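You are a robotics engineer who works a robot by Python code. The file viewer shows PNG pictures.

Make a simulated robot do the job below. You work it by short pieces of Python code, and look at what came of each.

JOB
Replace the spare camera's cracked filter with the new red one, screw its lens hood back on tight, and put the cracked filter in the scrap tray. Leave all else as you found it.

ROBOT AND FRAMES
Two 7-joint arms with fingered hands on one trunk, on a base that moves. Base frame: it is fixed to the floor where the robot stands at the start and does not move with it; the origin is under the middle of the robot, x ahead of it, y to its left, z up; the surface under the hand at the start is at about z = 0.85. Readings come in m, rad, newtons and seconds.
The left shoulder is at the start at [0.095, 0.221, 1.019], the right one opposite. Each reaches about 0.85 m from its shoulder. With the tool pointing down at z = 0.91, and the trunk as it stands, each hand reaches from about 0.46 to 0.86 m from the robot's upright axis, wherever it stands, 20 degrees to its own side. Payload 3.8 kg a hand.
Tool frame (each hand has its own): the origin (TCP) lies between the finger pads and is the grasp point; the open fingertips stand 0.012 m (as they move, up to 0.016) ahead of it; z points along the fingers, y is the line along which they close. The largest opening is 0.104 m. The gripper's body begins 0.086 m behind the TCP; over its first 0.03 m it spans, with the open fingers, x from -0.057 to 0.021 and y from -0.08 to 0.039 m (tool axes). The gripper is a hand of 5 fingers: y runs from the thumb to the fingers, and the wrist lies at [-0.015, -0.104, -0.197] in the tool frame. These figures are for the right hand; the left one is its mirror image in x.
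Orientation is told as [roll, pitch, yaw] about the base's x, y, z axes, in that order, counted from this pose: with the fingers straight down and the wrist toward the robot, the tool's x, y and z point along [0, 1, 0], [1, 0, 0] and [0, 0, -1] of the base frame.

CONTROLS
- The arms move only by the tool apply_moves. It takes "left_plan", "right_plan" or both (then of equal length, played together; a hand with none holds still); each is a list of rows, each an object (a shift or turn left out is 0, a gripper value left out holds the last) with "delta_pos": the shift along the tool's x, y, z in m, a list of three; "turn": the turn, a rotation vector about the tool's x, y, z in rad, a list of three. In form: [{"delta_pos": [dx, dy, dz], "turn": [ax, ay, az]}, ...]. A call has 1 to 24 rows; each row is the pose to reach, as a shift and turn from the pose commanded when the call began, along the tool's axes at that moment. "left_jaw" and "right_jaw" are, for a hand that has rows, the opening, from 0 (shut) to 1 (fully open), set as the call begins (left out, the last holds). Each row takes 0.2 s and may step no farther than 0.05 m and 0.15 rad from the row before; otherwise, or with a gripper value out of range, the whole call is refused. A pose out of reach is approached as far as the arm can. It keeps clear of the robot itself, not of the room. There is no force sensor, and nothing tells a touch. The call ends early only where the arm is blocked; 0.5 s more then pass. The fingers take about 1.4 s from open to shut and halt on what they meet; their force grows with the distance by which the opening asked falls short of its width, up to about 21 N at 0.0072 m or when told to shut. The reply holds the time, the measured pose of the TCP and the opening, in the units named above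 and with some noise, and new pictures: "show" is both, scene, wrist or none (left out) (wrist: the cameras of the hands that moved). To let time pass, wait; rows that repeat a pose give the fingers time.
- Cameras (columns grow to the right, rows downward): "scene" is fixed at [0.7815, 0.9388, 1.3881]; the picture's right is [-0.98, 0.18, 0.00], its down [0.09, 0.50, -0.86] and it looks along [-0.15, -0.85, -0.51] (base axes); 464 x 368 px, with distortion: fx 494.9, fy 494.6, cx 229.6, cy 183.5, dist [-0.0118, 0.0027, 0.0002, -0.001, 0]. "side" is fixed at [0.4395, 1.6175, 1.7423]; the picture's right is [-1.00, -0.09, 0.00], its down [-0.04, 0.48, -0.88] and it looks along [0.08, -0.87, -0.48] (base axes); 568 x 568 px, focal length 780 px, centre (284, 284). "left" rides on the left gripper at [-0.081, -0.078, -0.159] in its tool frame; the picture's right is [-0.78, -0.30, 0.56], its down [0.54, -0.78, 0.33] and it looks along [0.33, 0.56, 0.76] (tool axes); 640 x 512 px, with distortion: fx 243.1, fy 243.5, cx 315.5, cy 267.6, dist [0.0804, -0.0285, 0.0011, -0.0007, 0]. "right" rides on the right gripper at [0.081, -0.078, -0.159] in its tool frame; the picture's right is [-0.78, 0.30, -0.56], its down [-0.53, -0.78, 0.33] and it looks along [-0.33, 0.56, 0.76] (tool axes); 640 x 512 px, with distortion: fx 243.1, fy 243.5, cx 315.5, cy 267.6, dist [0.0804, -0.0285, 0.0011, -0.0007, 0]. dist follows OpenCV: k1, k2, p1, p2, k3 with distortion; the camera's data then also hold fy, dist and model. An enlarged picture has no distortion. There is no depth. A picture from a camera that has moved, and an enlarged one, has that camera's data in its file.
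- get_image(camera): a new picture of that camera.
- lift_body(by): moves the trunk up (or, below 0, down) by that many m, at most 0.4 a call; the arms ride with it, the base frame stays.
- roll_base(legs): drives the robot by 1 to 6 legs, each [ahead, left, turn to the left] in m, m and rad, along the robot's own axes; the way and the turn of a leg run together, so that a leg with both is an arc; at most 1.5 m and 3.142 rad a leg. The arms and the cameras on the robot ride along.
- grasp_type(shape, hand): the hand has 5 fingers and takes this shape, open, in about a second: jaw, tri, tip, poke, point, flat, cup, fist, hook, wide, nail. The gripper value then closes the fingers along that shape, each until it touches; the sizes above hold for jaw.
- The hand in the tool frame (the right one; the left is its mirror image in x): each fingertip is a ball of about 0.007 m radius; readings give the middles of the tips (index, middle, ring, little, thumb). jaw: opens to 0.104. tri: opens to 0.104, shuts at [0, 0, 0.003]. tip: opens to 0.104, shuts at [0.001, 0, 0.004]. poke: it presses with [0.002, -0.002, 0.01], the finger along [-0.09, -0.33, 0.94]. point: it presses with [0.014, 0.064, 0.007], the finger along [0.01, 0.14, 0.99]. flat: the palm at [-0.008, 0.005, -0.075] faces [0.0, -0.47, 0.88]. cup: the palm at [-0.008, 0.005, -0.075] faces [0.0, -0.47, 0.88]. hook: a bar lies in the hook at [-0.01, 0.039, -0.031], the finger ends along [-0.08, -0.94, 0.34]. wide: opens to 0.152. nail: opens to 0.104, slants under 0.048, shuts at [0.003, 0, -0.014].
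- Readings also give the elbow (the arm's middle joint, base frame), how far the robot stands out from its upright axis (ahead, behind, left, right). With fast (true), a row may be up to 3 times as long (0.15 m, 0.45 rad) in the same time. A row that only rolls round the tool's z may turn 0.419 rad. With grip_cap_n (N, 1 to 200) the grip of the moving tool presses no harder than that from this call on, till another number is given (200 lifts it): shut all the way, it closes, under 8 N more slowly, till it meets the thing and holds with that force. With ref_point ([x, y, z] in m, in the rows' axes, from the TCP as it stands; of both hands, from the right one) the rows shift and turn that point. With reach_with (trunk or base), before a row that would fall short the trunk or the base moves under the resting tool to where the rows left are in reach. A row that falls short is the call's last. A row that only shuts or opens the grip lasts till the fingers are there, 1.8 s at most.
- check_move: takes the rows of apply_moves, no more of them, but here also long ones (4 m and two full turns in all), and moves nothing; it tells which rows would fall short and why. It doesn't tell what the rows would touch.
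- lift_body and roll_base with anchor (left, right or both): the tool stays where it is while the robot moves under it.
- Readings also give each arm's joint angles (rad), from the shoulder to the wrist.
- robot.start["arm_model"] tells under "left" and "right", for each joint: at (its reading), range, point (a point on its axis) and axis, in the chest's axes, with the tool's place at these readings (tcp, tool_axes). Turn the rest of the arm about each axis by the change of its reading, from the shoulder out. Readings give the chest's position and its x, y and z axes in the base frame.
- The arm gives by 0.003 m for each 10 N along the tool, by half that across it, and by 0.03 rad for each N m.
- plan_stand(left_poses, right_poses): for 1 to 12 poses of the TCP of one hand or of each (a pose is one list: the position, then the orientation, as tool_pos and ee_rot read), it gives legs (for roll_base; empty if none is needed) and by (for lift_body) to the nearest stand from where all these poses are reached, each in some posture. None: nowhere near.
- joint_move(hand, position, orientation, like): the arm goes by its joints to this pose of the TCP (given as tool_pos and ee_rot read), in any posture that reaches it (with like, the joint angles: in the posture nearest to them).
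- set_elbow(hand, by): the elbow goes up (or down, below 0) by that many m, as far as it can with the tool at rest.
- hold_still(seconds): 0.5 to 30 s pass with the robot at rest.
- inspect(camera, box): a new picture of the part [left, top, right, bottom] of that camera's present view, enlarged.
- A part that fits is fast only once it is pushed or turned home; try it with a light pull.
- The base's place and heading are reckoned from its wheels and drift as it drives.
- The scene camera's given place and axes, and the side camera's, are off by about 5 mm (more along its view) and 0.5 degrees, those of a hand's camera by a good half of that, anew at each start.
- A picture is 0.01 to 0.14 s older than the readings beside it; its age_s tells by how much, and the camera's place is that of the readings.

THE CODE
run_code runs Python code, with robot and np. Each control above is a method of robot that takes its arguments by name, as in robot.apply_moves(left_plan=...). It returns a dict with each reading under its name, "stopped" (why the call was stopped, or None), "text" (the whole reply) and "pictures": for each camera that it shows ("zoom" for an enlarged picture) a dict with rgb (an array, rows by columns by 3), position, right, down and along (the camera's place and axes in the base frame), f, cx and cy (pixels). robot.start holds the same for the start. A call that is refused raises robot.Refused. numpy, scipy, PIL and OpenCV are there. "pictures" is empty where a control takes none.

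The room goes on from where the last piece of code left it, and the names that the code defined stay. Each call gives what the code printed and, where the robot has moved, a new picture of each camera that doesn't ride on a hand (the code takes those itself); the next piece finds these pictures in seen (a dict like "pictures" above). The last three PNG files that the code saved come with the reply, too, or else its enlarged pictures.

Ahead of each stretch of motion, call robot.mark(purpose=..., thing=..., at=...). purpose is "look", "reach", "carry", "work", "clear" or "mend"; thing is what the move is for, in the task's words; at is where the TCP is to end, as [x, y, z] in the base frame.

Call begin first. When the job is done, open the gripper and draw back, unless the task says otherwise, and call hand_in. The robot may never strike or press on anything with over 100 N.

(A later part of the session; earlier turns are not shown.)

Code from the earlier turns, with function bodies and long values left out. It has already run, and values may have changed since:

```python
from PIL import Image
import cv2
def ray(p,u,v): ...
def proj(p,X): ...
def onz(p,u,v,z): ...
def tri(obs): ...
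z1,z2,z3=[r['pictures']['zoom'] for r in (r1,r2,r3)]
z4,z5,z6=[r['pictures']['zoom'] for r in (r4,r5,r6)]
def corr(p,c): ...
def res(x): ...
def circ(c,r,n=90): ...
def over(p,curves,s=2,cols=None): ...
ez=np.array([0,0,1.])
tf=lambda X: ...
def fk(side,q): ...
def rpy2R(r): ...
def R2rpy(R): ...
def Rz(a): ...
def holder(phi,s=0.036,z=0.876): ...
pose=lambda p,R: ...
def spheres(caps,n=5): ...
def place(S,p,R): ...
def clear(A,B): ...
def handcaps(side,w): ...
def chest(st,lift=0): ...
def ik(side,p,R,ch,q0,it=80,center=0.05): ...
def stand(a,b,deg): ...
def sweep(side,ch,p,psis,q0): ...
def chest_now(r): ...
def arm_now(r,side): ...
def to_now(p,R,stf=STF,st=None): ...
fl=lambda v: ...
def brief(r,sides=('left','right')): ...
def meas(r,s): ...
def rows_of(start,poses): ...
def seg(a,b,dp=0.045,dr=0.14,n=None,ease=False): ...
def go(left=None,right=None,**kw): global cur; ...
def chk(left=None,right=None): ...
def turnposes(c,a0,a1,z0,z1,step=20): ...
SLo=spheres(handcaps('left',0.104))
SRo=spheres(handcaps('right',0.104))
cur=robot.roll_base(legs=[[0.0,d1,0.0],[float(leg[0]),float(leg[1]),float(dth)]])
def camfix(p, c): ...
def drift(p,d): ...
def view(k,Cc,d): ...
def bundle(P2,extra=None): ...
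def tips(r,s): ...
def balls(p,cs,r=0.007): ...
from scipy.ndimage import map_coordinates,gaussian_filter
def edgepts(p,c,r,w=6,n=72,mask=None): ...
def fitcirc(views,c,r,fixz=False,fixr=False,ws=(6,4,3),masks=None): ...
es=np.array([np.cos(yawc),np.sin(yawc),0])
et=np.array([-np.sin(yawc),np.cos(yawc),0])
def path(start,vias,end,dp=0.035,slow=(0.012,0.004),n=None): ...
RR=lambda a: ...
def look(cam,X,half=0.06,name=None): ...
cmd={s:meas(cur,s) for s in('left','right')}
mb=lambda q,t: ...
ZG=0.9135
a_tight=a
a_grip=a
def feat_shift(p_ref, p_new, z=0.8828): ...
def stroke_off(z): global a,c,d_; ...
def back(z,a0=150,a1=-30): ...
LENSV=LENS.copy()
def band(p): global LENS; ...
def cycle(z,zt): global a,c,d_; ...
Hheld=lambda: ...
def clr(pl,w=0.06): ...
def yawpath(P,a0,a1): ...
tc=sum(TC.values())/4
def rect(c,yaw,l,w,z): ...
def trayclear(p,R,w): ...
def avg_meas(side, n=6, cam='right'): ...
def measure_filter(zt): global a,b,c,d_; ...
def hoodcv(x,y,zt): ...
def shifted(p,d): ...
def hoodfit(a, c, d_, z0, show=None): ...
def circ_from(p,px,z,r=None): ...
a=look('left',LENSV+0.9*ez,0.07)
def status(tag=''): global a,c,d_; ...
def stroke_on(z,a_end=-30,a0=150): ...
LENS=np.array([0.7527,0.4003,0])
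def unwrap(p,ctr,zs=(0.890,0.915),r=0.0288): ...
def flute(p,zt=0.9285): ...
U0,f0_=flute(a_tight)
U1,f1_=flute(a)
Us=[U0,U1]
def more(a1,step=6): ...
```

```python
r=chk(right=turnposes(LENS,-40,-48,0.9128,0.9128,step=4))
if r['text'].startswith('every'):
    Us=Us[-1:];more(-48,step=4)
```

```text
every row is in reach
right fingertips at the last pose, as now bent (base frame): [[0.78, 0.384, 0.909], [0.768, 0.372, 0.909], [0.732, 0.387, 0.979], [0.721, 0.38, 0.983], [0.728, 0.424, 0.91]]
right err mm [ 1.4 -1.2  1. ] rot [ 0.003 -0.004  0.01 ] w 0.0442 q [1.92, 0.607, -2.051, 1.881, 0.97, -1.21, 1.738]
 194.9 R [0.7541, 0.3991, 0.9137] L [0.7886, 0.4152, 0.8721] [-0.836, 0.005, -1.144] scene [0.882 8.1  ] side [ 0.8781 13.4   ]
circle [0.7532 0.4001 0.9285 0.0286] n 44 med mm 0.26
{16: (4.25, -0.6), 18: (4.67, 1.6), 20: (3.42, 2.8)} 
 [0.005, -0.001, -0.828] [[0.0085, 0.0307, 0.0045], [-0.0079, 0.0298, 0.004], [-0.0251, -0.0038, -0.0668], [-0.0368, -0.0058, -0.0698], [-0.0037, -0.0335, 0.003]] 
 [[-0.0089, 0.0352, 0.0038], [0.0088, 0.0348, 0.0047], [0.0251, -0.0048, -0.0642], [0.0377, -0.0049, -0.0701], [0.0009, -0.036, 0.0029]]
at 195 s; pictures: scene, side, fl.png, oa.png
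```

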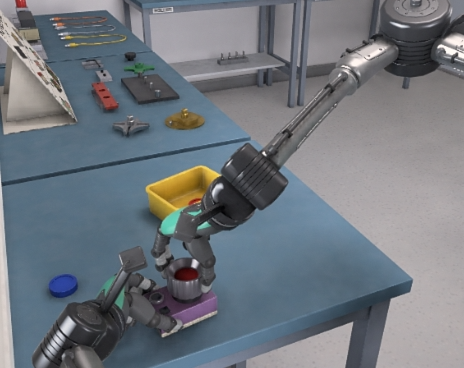

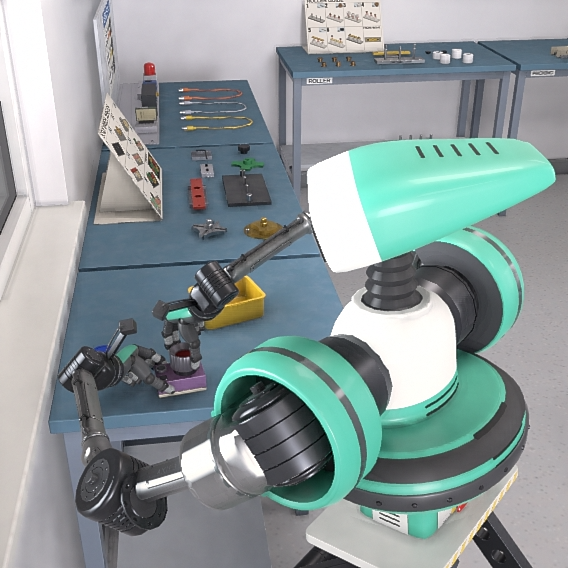

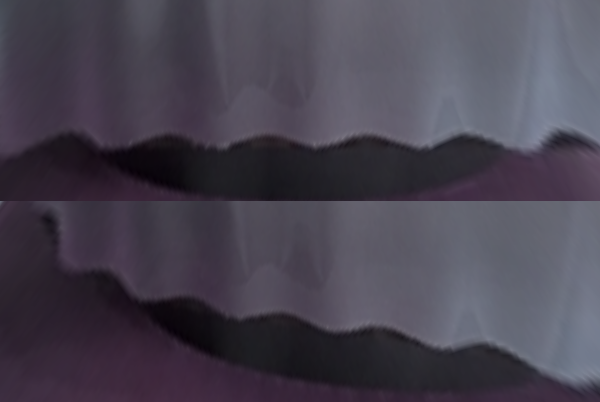

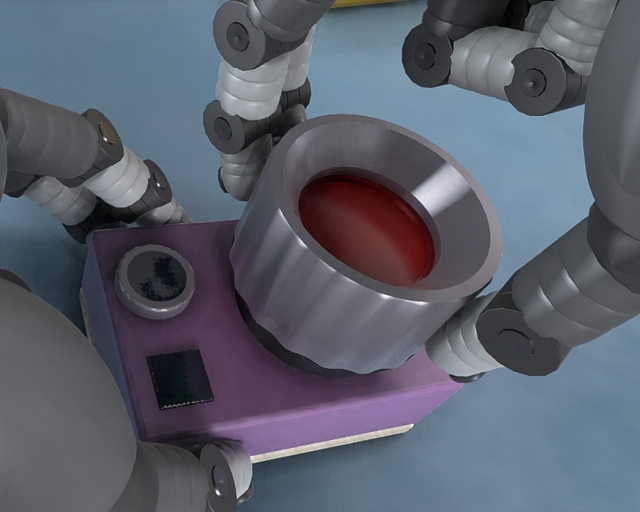

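```python
def bodyyaw(p,pA,pB):
    d=onz(p,*pA,0.8828)-onz(p,*pB,0.8828);return np.degrees(np.arctan2(d[1],d[0]))
x=fitcirc([a],[0.7510,0.3985,0.9285],0.0286,fixr=True,fixz=True,ws=(10,7,5,3))
U=unwrap(a,x[:3],(0.890,0.910));Image.fromarray(np.concatenate([Us[0],U],0)).save('fl.png')
g=gaussian_filter(U.astype(float).mean(2),1.5);e=np.argmin(np.gradient(g,axis=0)[110:190],axis=0)[130:430].astype(float);t=np.radians(np.arange(len(e))*0.2);e-=np.polyval(np.polyfit(t,e,2),t)
print('flute phase',np.degrees(np.angle((e*np.exp(18j*t)).mean()))/18,'(was -2.4)')
dd=a['position']-x[:3];print('az',np.degrees(np.arctan2(dd[1],dd[0])))
A_,B_=feat_shift(a_grip,a);Image.fromarray(cv2.resize(np.r_[A_,B_].astype(np.uint8),None,fx=1.6,fy=1.6)).save('top.png')
print('body yaw now',bodyyaw(a,(90,232),(240,220)),'at the first grip',bodyyaw(a_grip,(80,233),(228,217)))
Image.fromarray(over(a,[circ(x[:3],x[3])],1)).save('oa.png')
```

```text
circle [0.7502 0.4003 0.9285 0.0286] n 47 med mm 0.11
flute phase -3.5240679405609274 (was -2.4)
az 60.96876372723447
body yaw now 21.66045514747629 at the first grip 24.233162897891372
at 195 s; pictures: fl.png, top.png, oa.png
```

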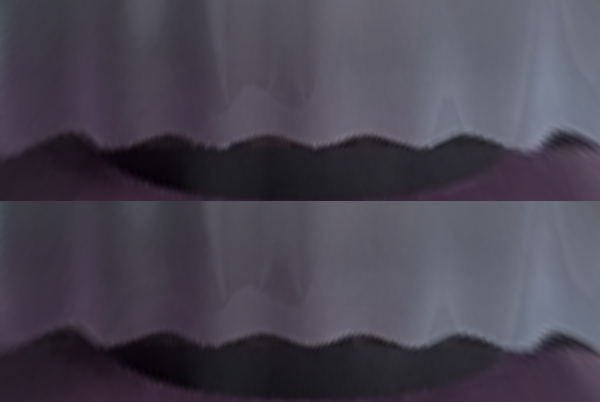

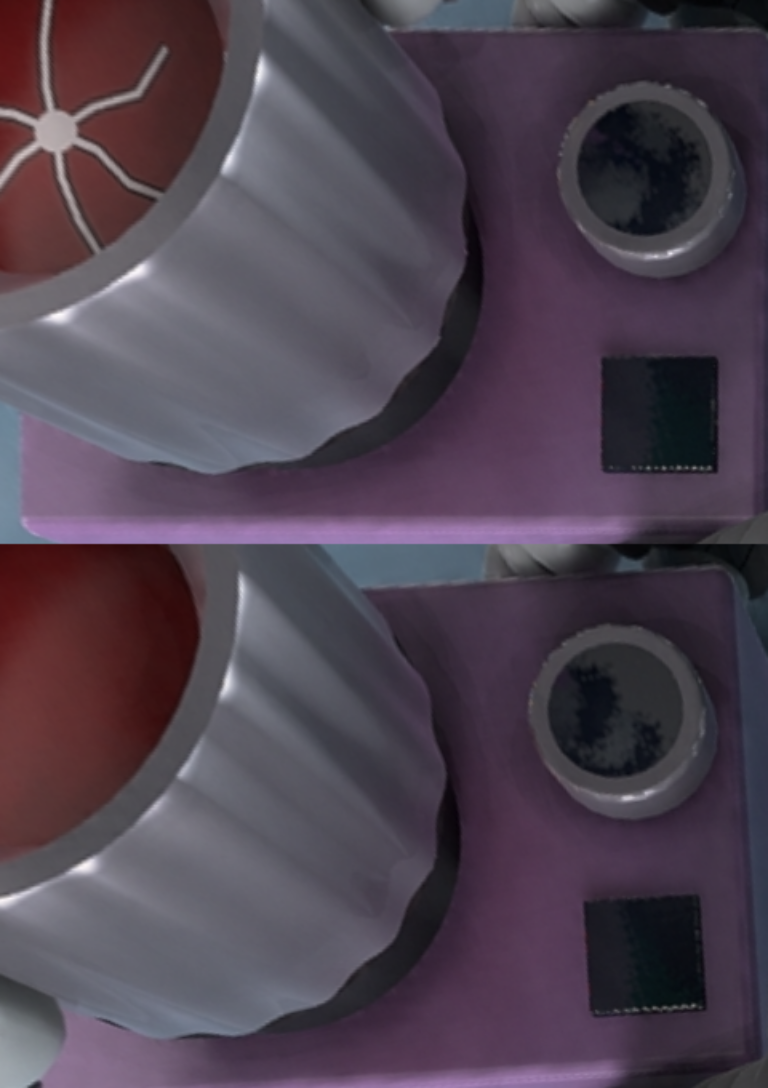

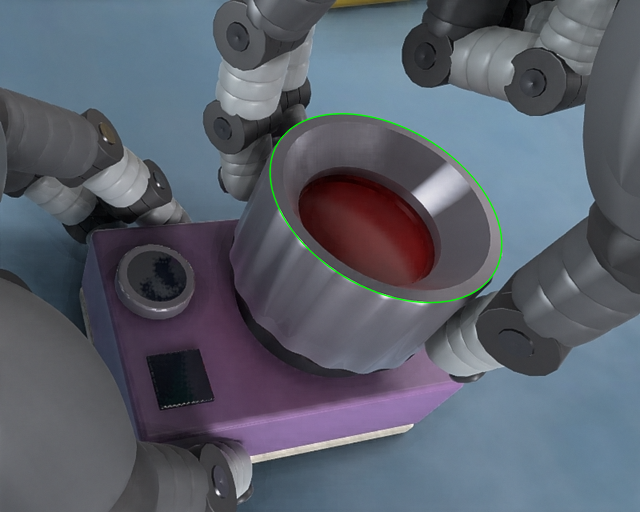

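```python
p0,R0_=cmd['right']
r1_=[(p0,R0_),(p0+0.001*ez,RR(-47)),(p0+0.02*ez,RR(-44)),(p0+0.05*ez,RR(-40))]
rend=(np.array([0.63,0.33,1.04]),RR(-30))
r2_=path(r1_[-1],[p0+np.array([-0.03,-0.017,0.085])],rend,n=7,slow=())
pl0,RL0=cmd['left']
lend=(pl0+0.14*ez+0.07*et-0.01*es,RL0)
l2_=[cmd['left']]*2+path(cmd['left'],[pl0+0.035*ez+0.002*es,pl0+0.085*ez+0.012*et+0.003*es],lend,n=6,slow=())
r2_=r2_+[r2_[-1]]
print(clr(r1_,0.072),[int(1000*clear(place(SLo,*l),place(SRo,*r_))[0]) for l,r_ in zip(l2_,r2_)])
r=chk(left=[cmd['left']]*4+l2_,right=r1_+r2_)
if r['text'].startswith('every'):
    robot.mark(purpose='clear',thing='lens hood',at=fl(rend[0]))
    go(right=r1_,right_jaw=0.72)
    print(cur['left_tool_pos'],cur['left_ee_rot'])
    robot.mark(purpose='clear',thing='spare camera',at=fl(lend[0]))
    go(left=l2_,right=r2_,left_jaw=0.95,right_jaw=1.0)
    brief(cur)
    b=look('right',LENSV+0.9*ez,0.07);d_=look('side',LENSV+0.9*ez,0.08);a=look('left',LENSV+0.9*ez,0.07)
    print(band(d_))
```

```text
[13, 15, 27, 43] [62, 84, 88, 92, 96, 106, 122, 122]
every row is in reach
left fingertips at the last pose, as now bent (base frame): [[0.758, 0.44, 1.016], [0.769, 0.444, 1.003], [0.808, 0.508, 1.037], [0.818, 0.513, 1.031], [0.734, 0.508, 1.009]]
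right fingertips at the last pose, as now bent (base frame): [[0.66, 0.323, 1.036], [0.652, 0.309, 1.036], [0.614, 0.311, 1.106], [0.606, 0.302, 1.11], [0.599, 0.345, 1.037]]
right err mm [ 1.8 -1.3  1.4] rot [-0.     0.001 -0.005] w 0.0746 q [2.018, 0.672, -2.016, 1.92, 1.072, -1.175, 1.545]
[0.7899, 0.4158, 0.8707] [-0.838, 0.0, -1.132]
left err mm [ 0.4 -0.5 -0.5] rot [ 0.002 -0.     0.002] w 0.0966 q [1.007, 0.565, -0.834, 1.703, 1.538, -1.044, 0.503]
right err mm [-0.6  3.8 -1.1] rot [ 0.    -0.001 -0.003] w 0.1038 q [2.265, 1.271, -2.004, 2.243, 1.25, -1.189, 1.009]
t 200.0 stopped None base [0.3587, 0.7711, -0.56] trunk [-0.255, 0.201]
left [0.7499, 0.4746, 1.011] [-0.837, 0.002, -1.129] w 0.0966 q [1.007, 0.565, -0.834, 1.703, 1.538, -1.044, 0.503] elbow [0.7644, 0.9393, 1.0331]
right [0.6294, 0.3338, 1.0389] [0.001, -0.001, -0.527] w 0.1038 q [2.265, 1.271, -2.004, 2.243, 1.25, -1.189, 1.009] elbow [0.2151, 0.2804, 1.2327]
(np.float64(0.8792), np.float64(13.5))
at 200 s; pictures: scene, side, 476_zoom.png, 478_zoom.png, 480_zoom.png
```

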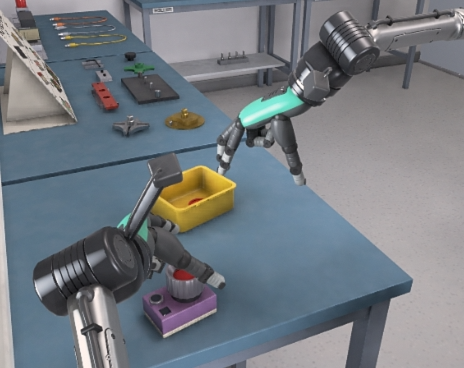

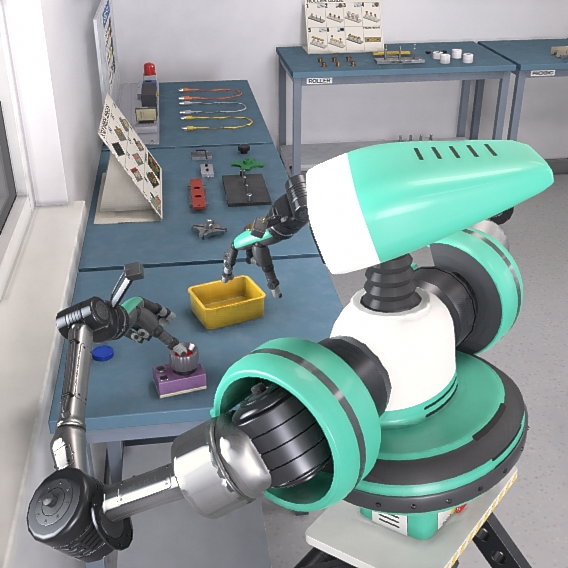

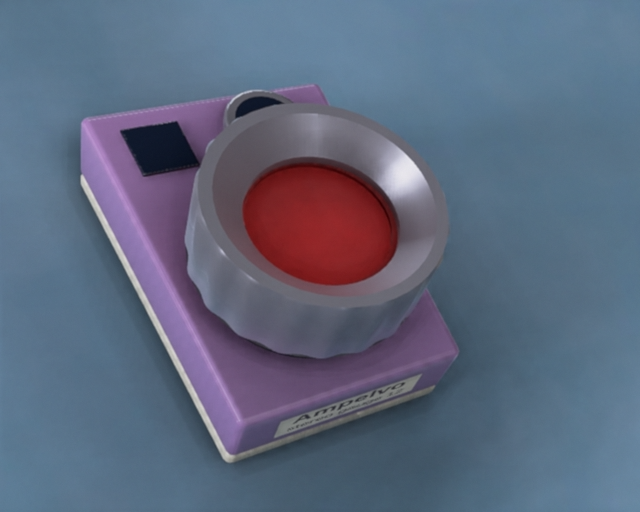

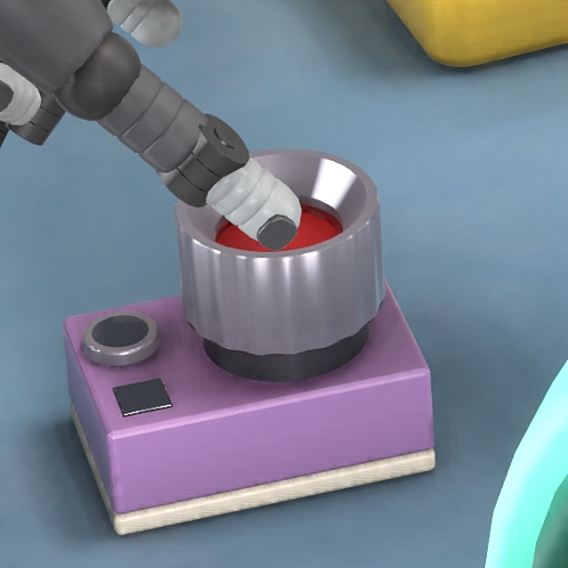

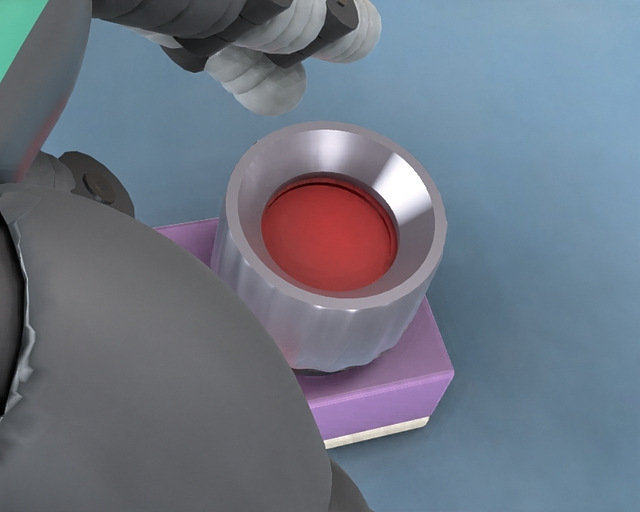

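```python
n3=robot.inspect(camera='side',box=[135,320,225,410])['pictures']['zoom']
n6=robot.inspect(camera='side',box=[85,300,180,395])['pictures']['zoom']
n4=robot.inspect(camera='scene',box=[135,150,250,245])['pictures']['zoom']
t_=look('left',np.r_[tc[:2],0.87],0.09)
Image.fromarray(np.concatenate([np.concatenate([z3['rgb'],n3['rgb']],1),np.concatenate([z6['rgb'],n6['rgb']],1)],0)).save('f1.png')
Image.fromarray(np.concatenate([z4['rgb'],n4['rgb']],1)).save('f2.png');Image.fromarray(t_['rgb']).save('f3.png')
```

```text
at 200 s; pictures: f1.png, f2.png, f3.png
```

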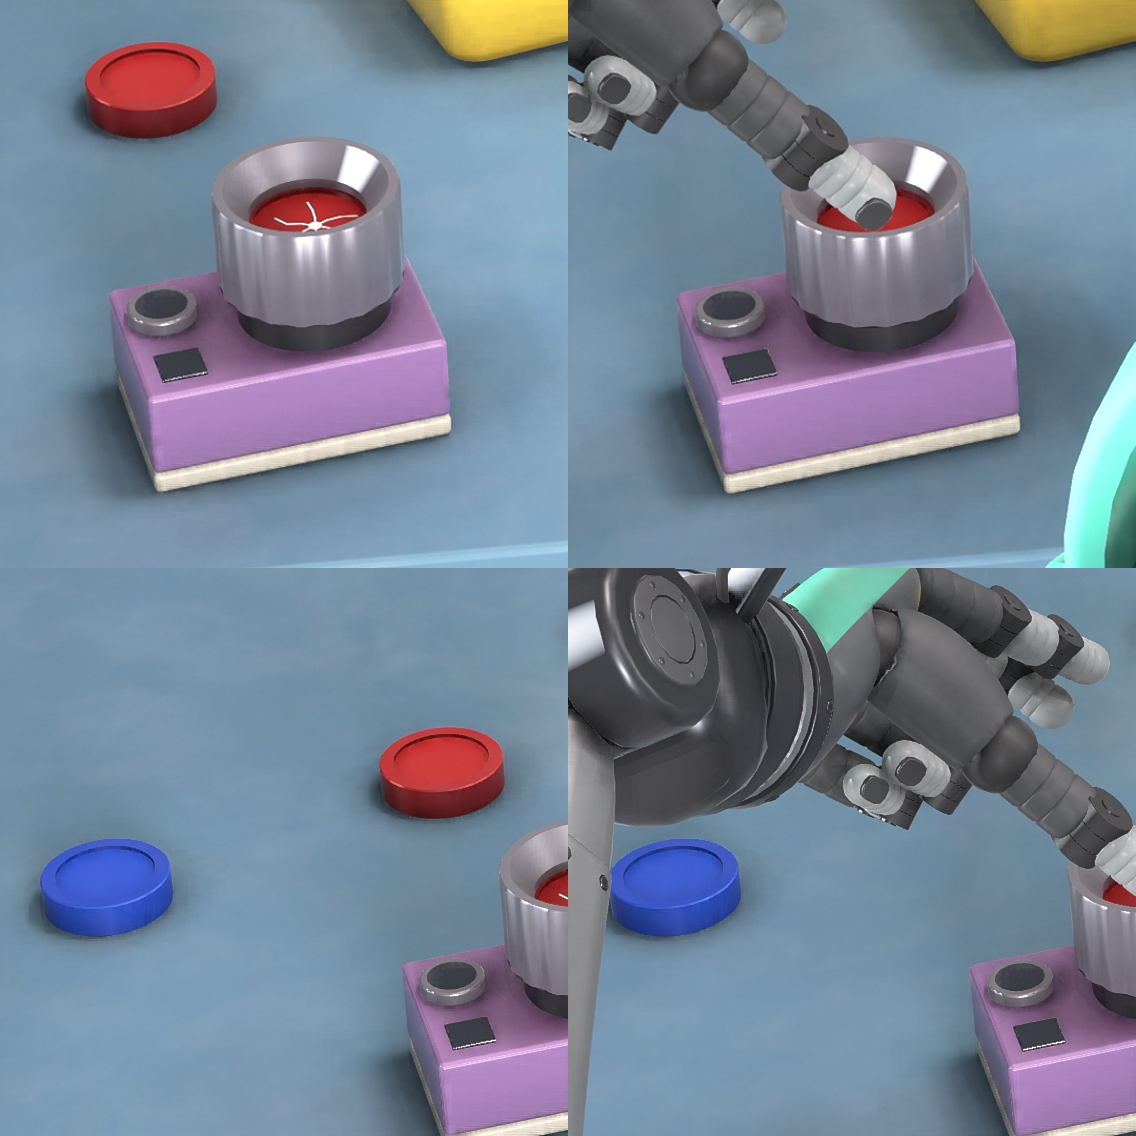

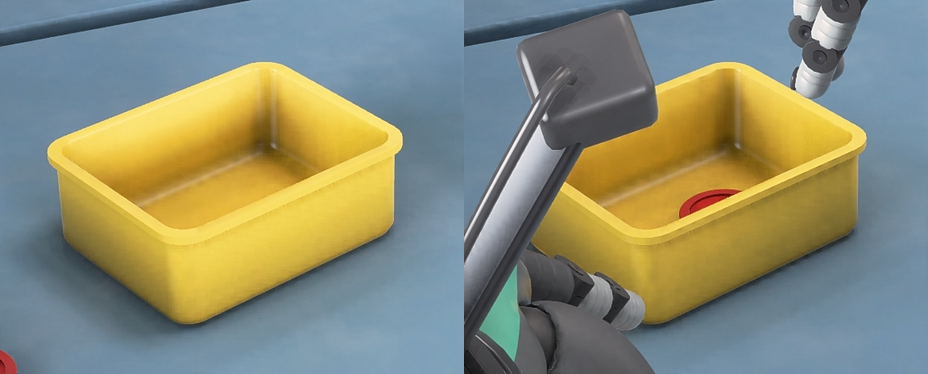

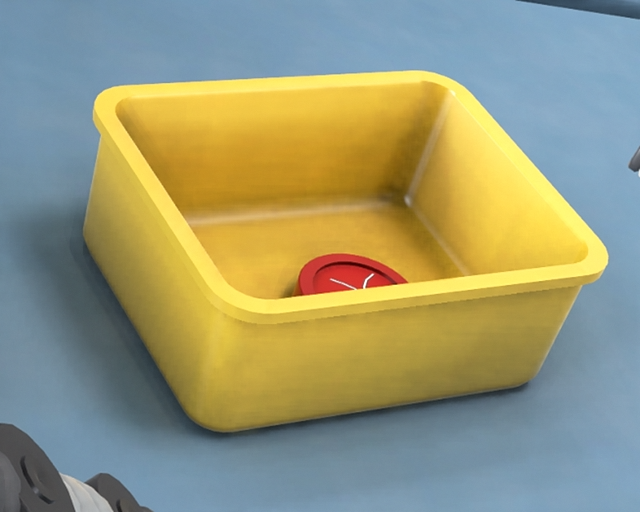

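Request:
hand_in()

```text
Handed in.
```

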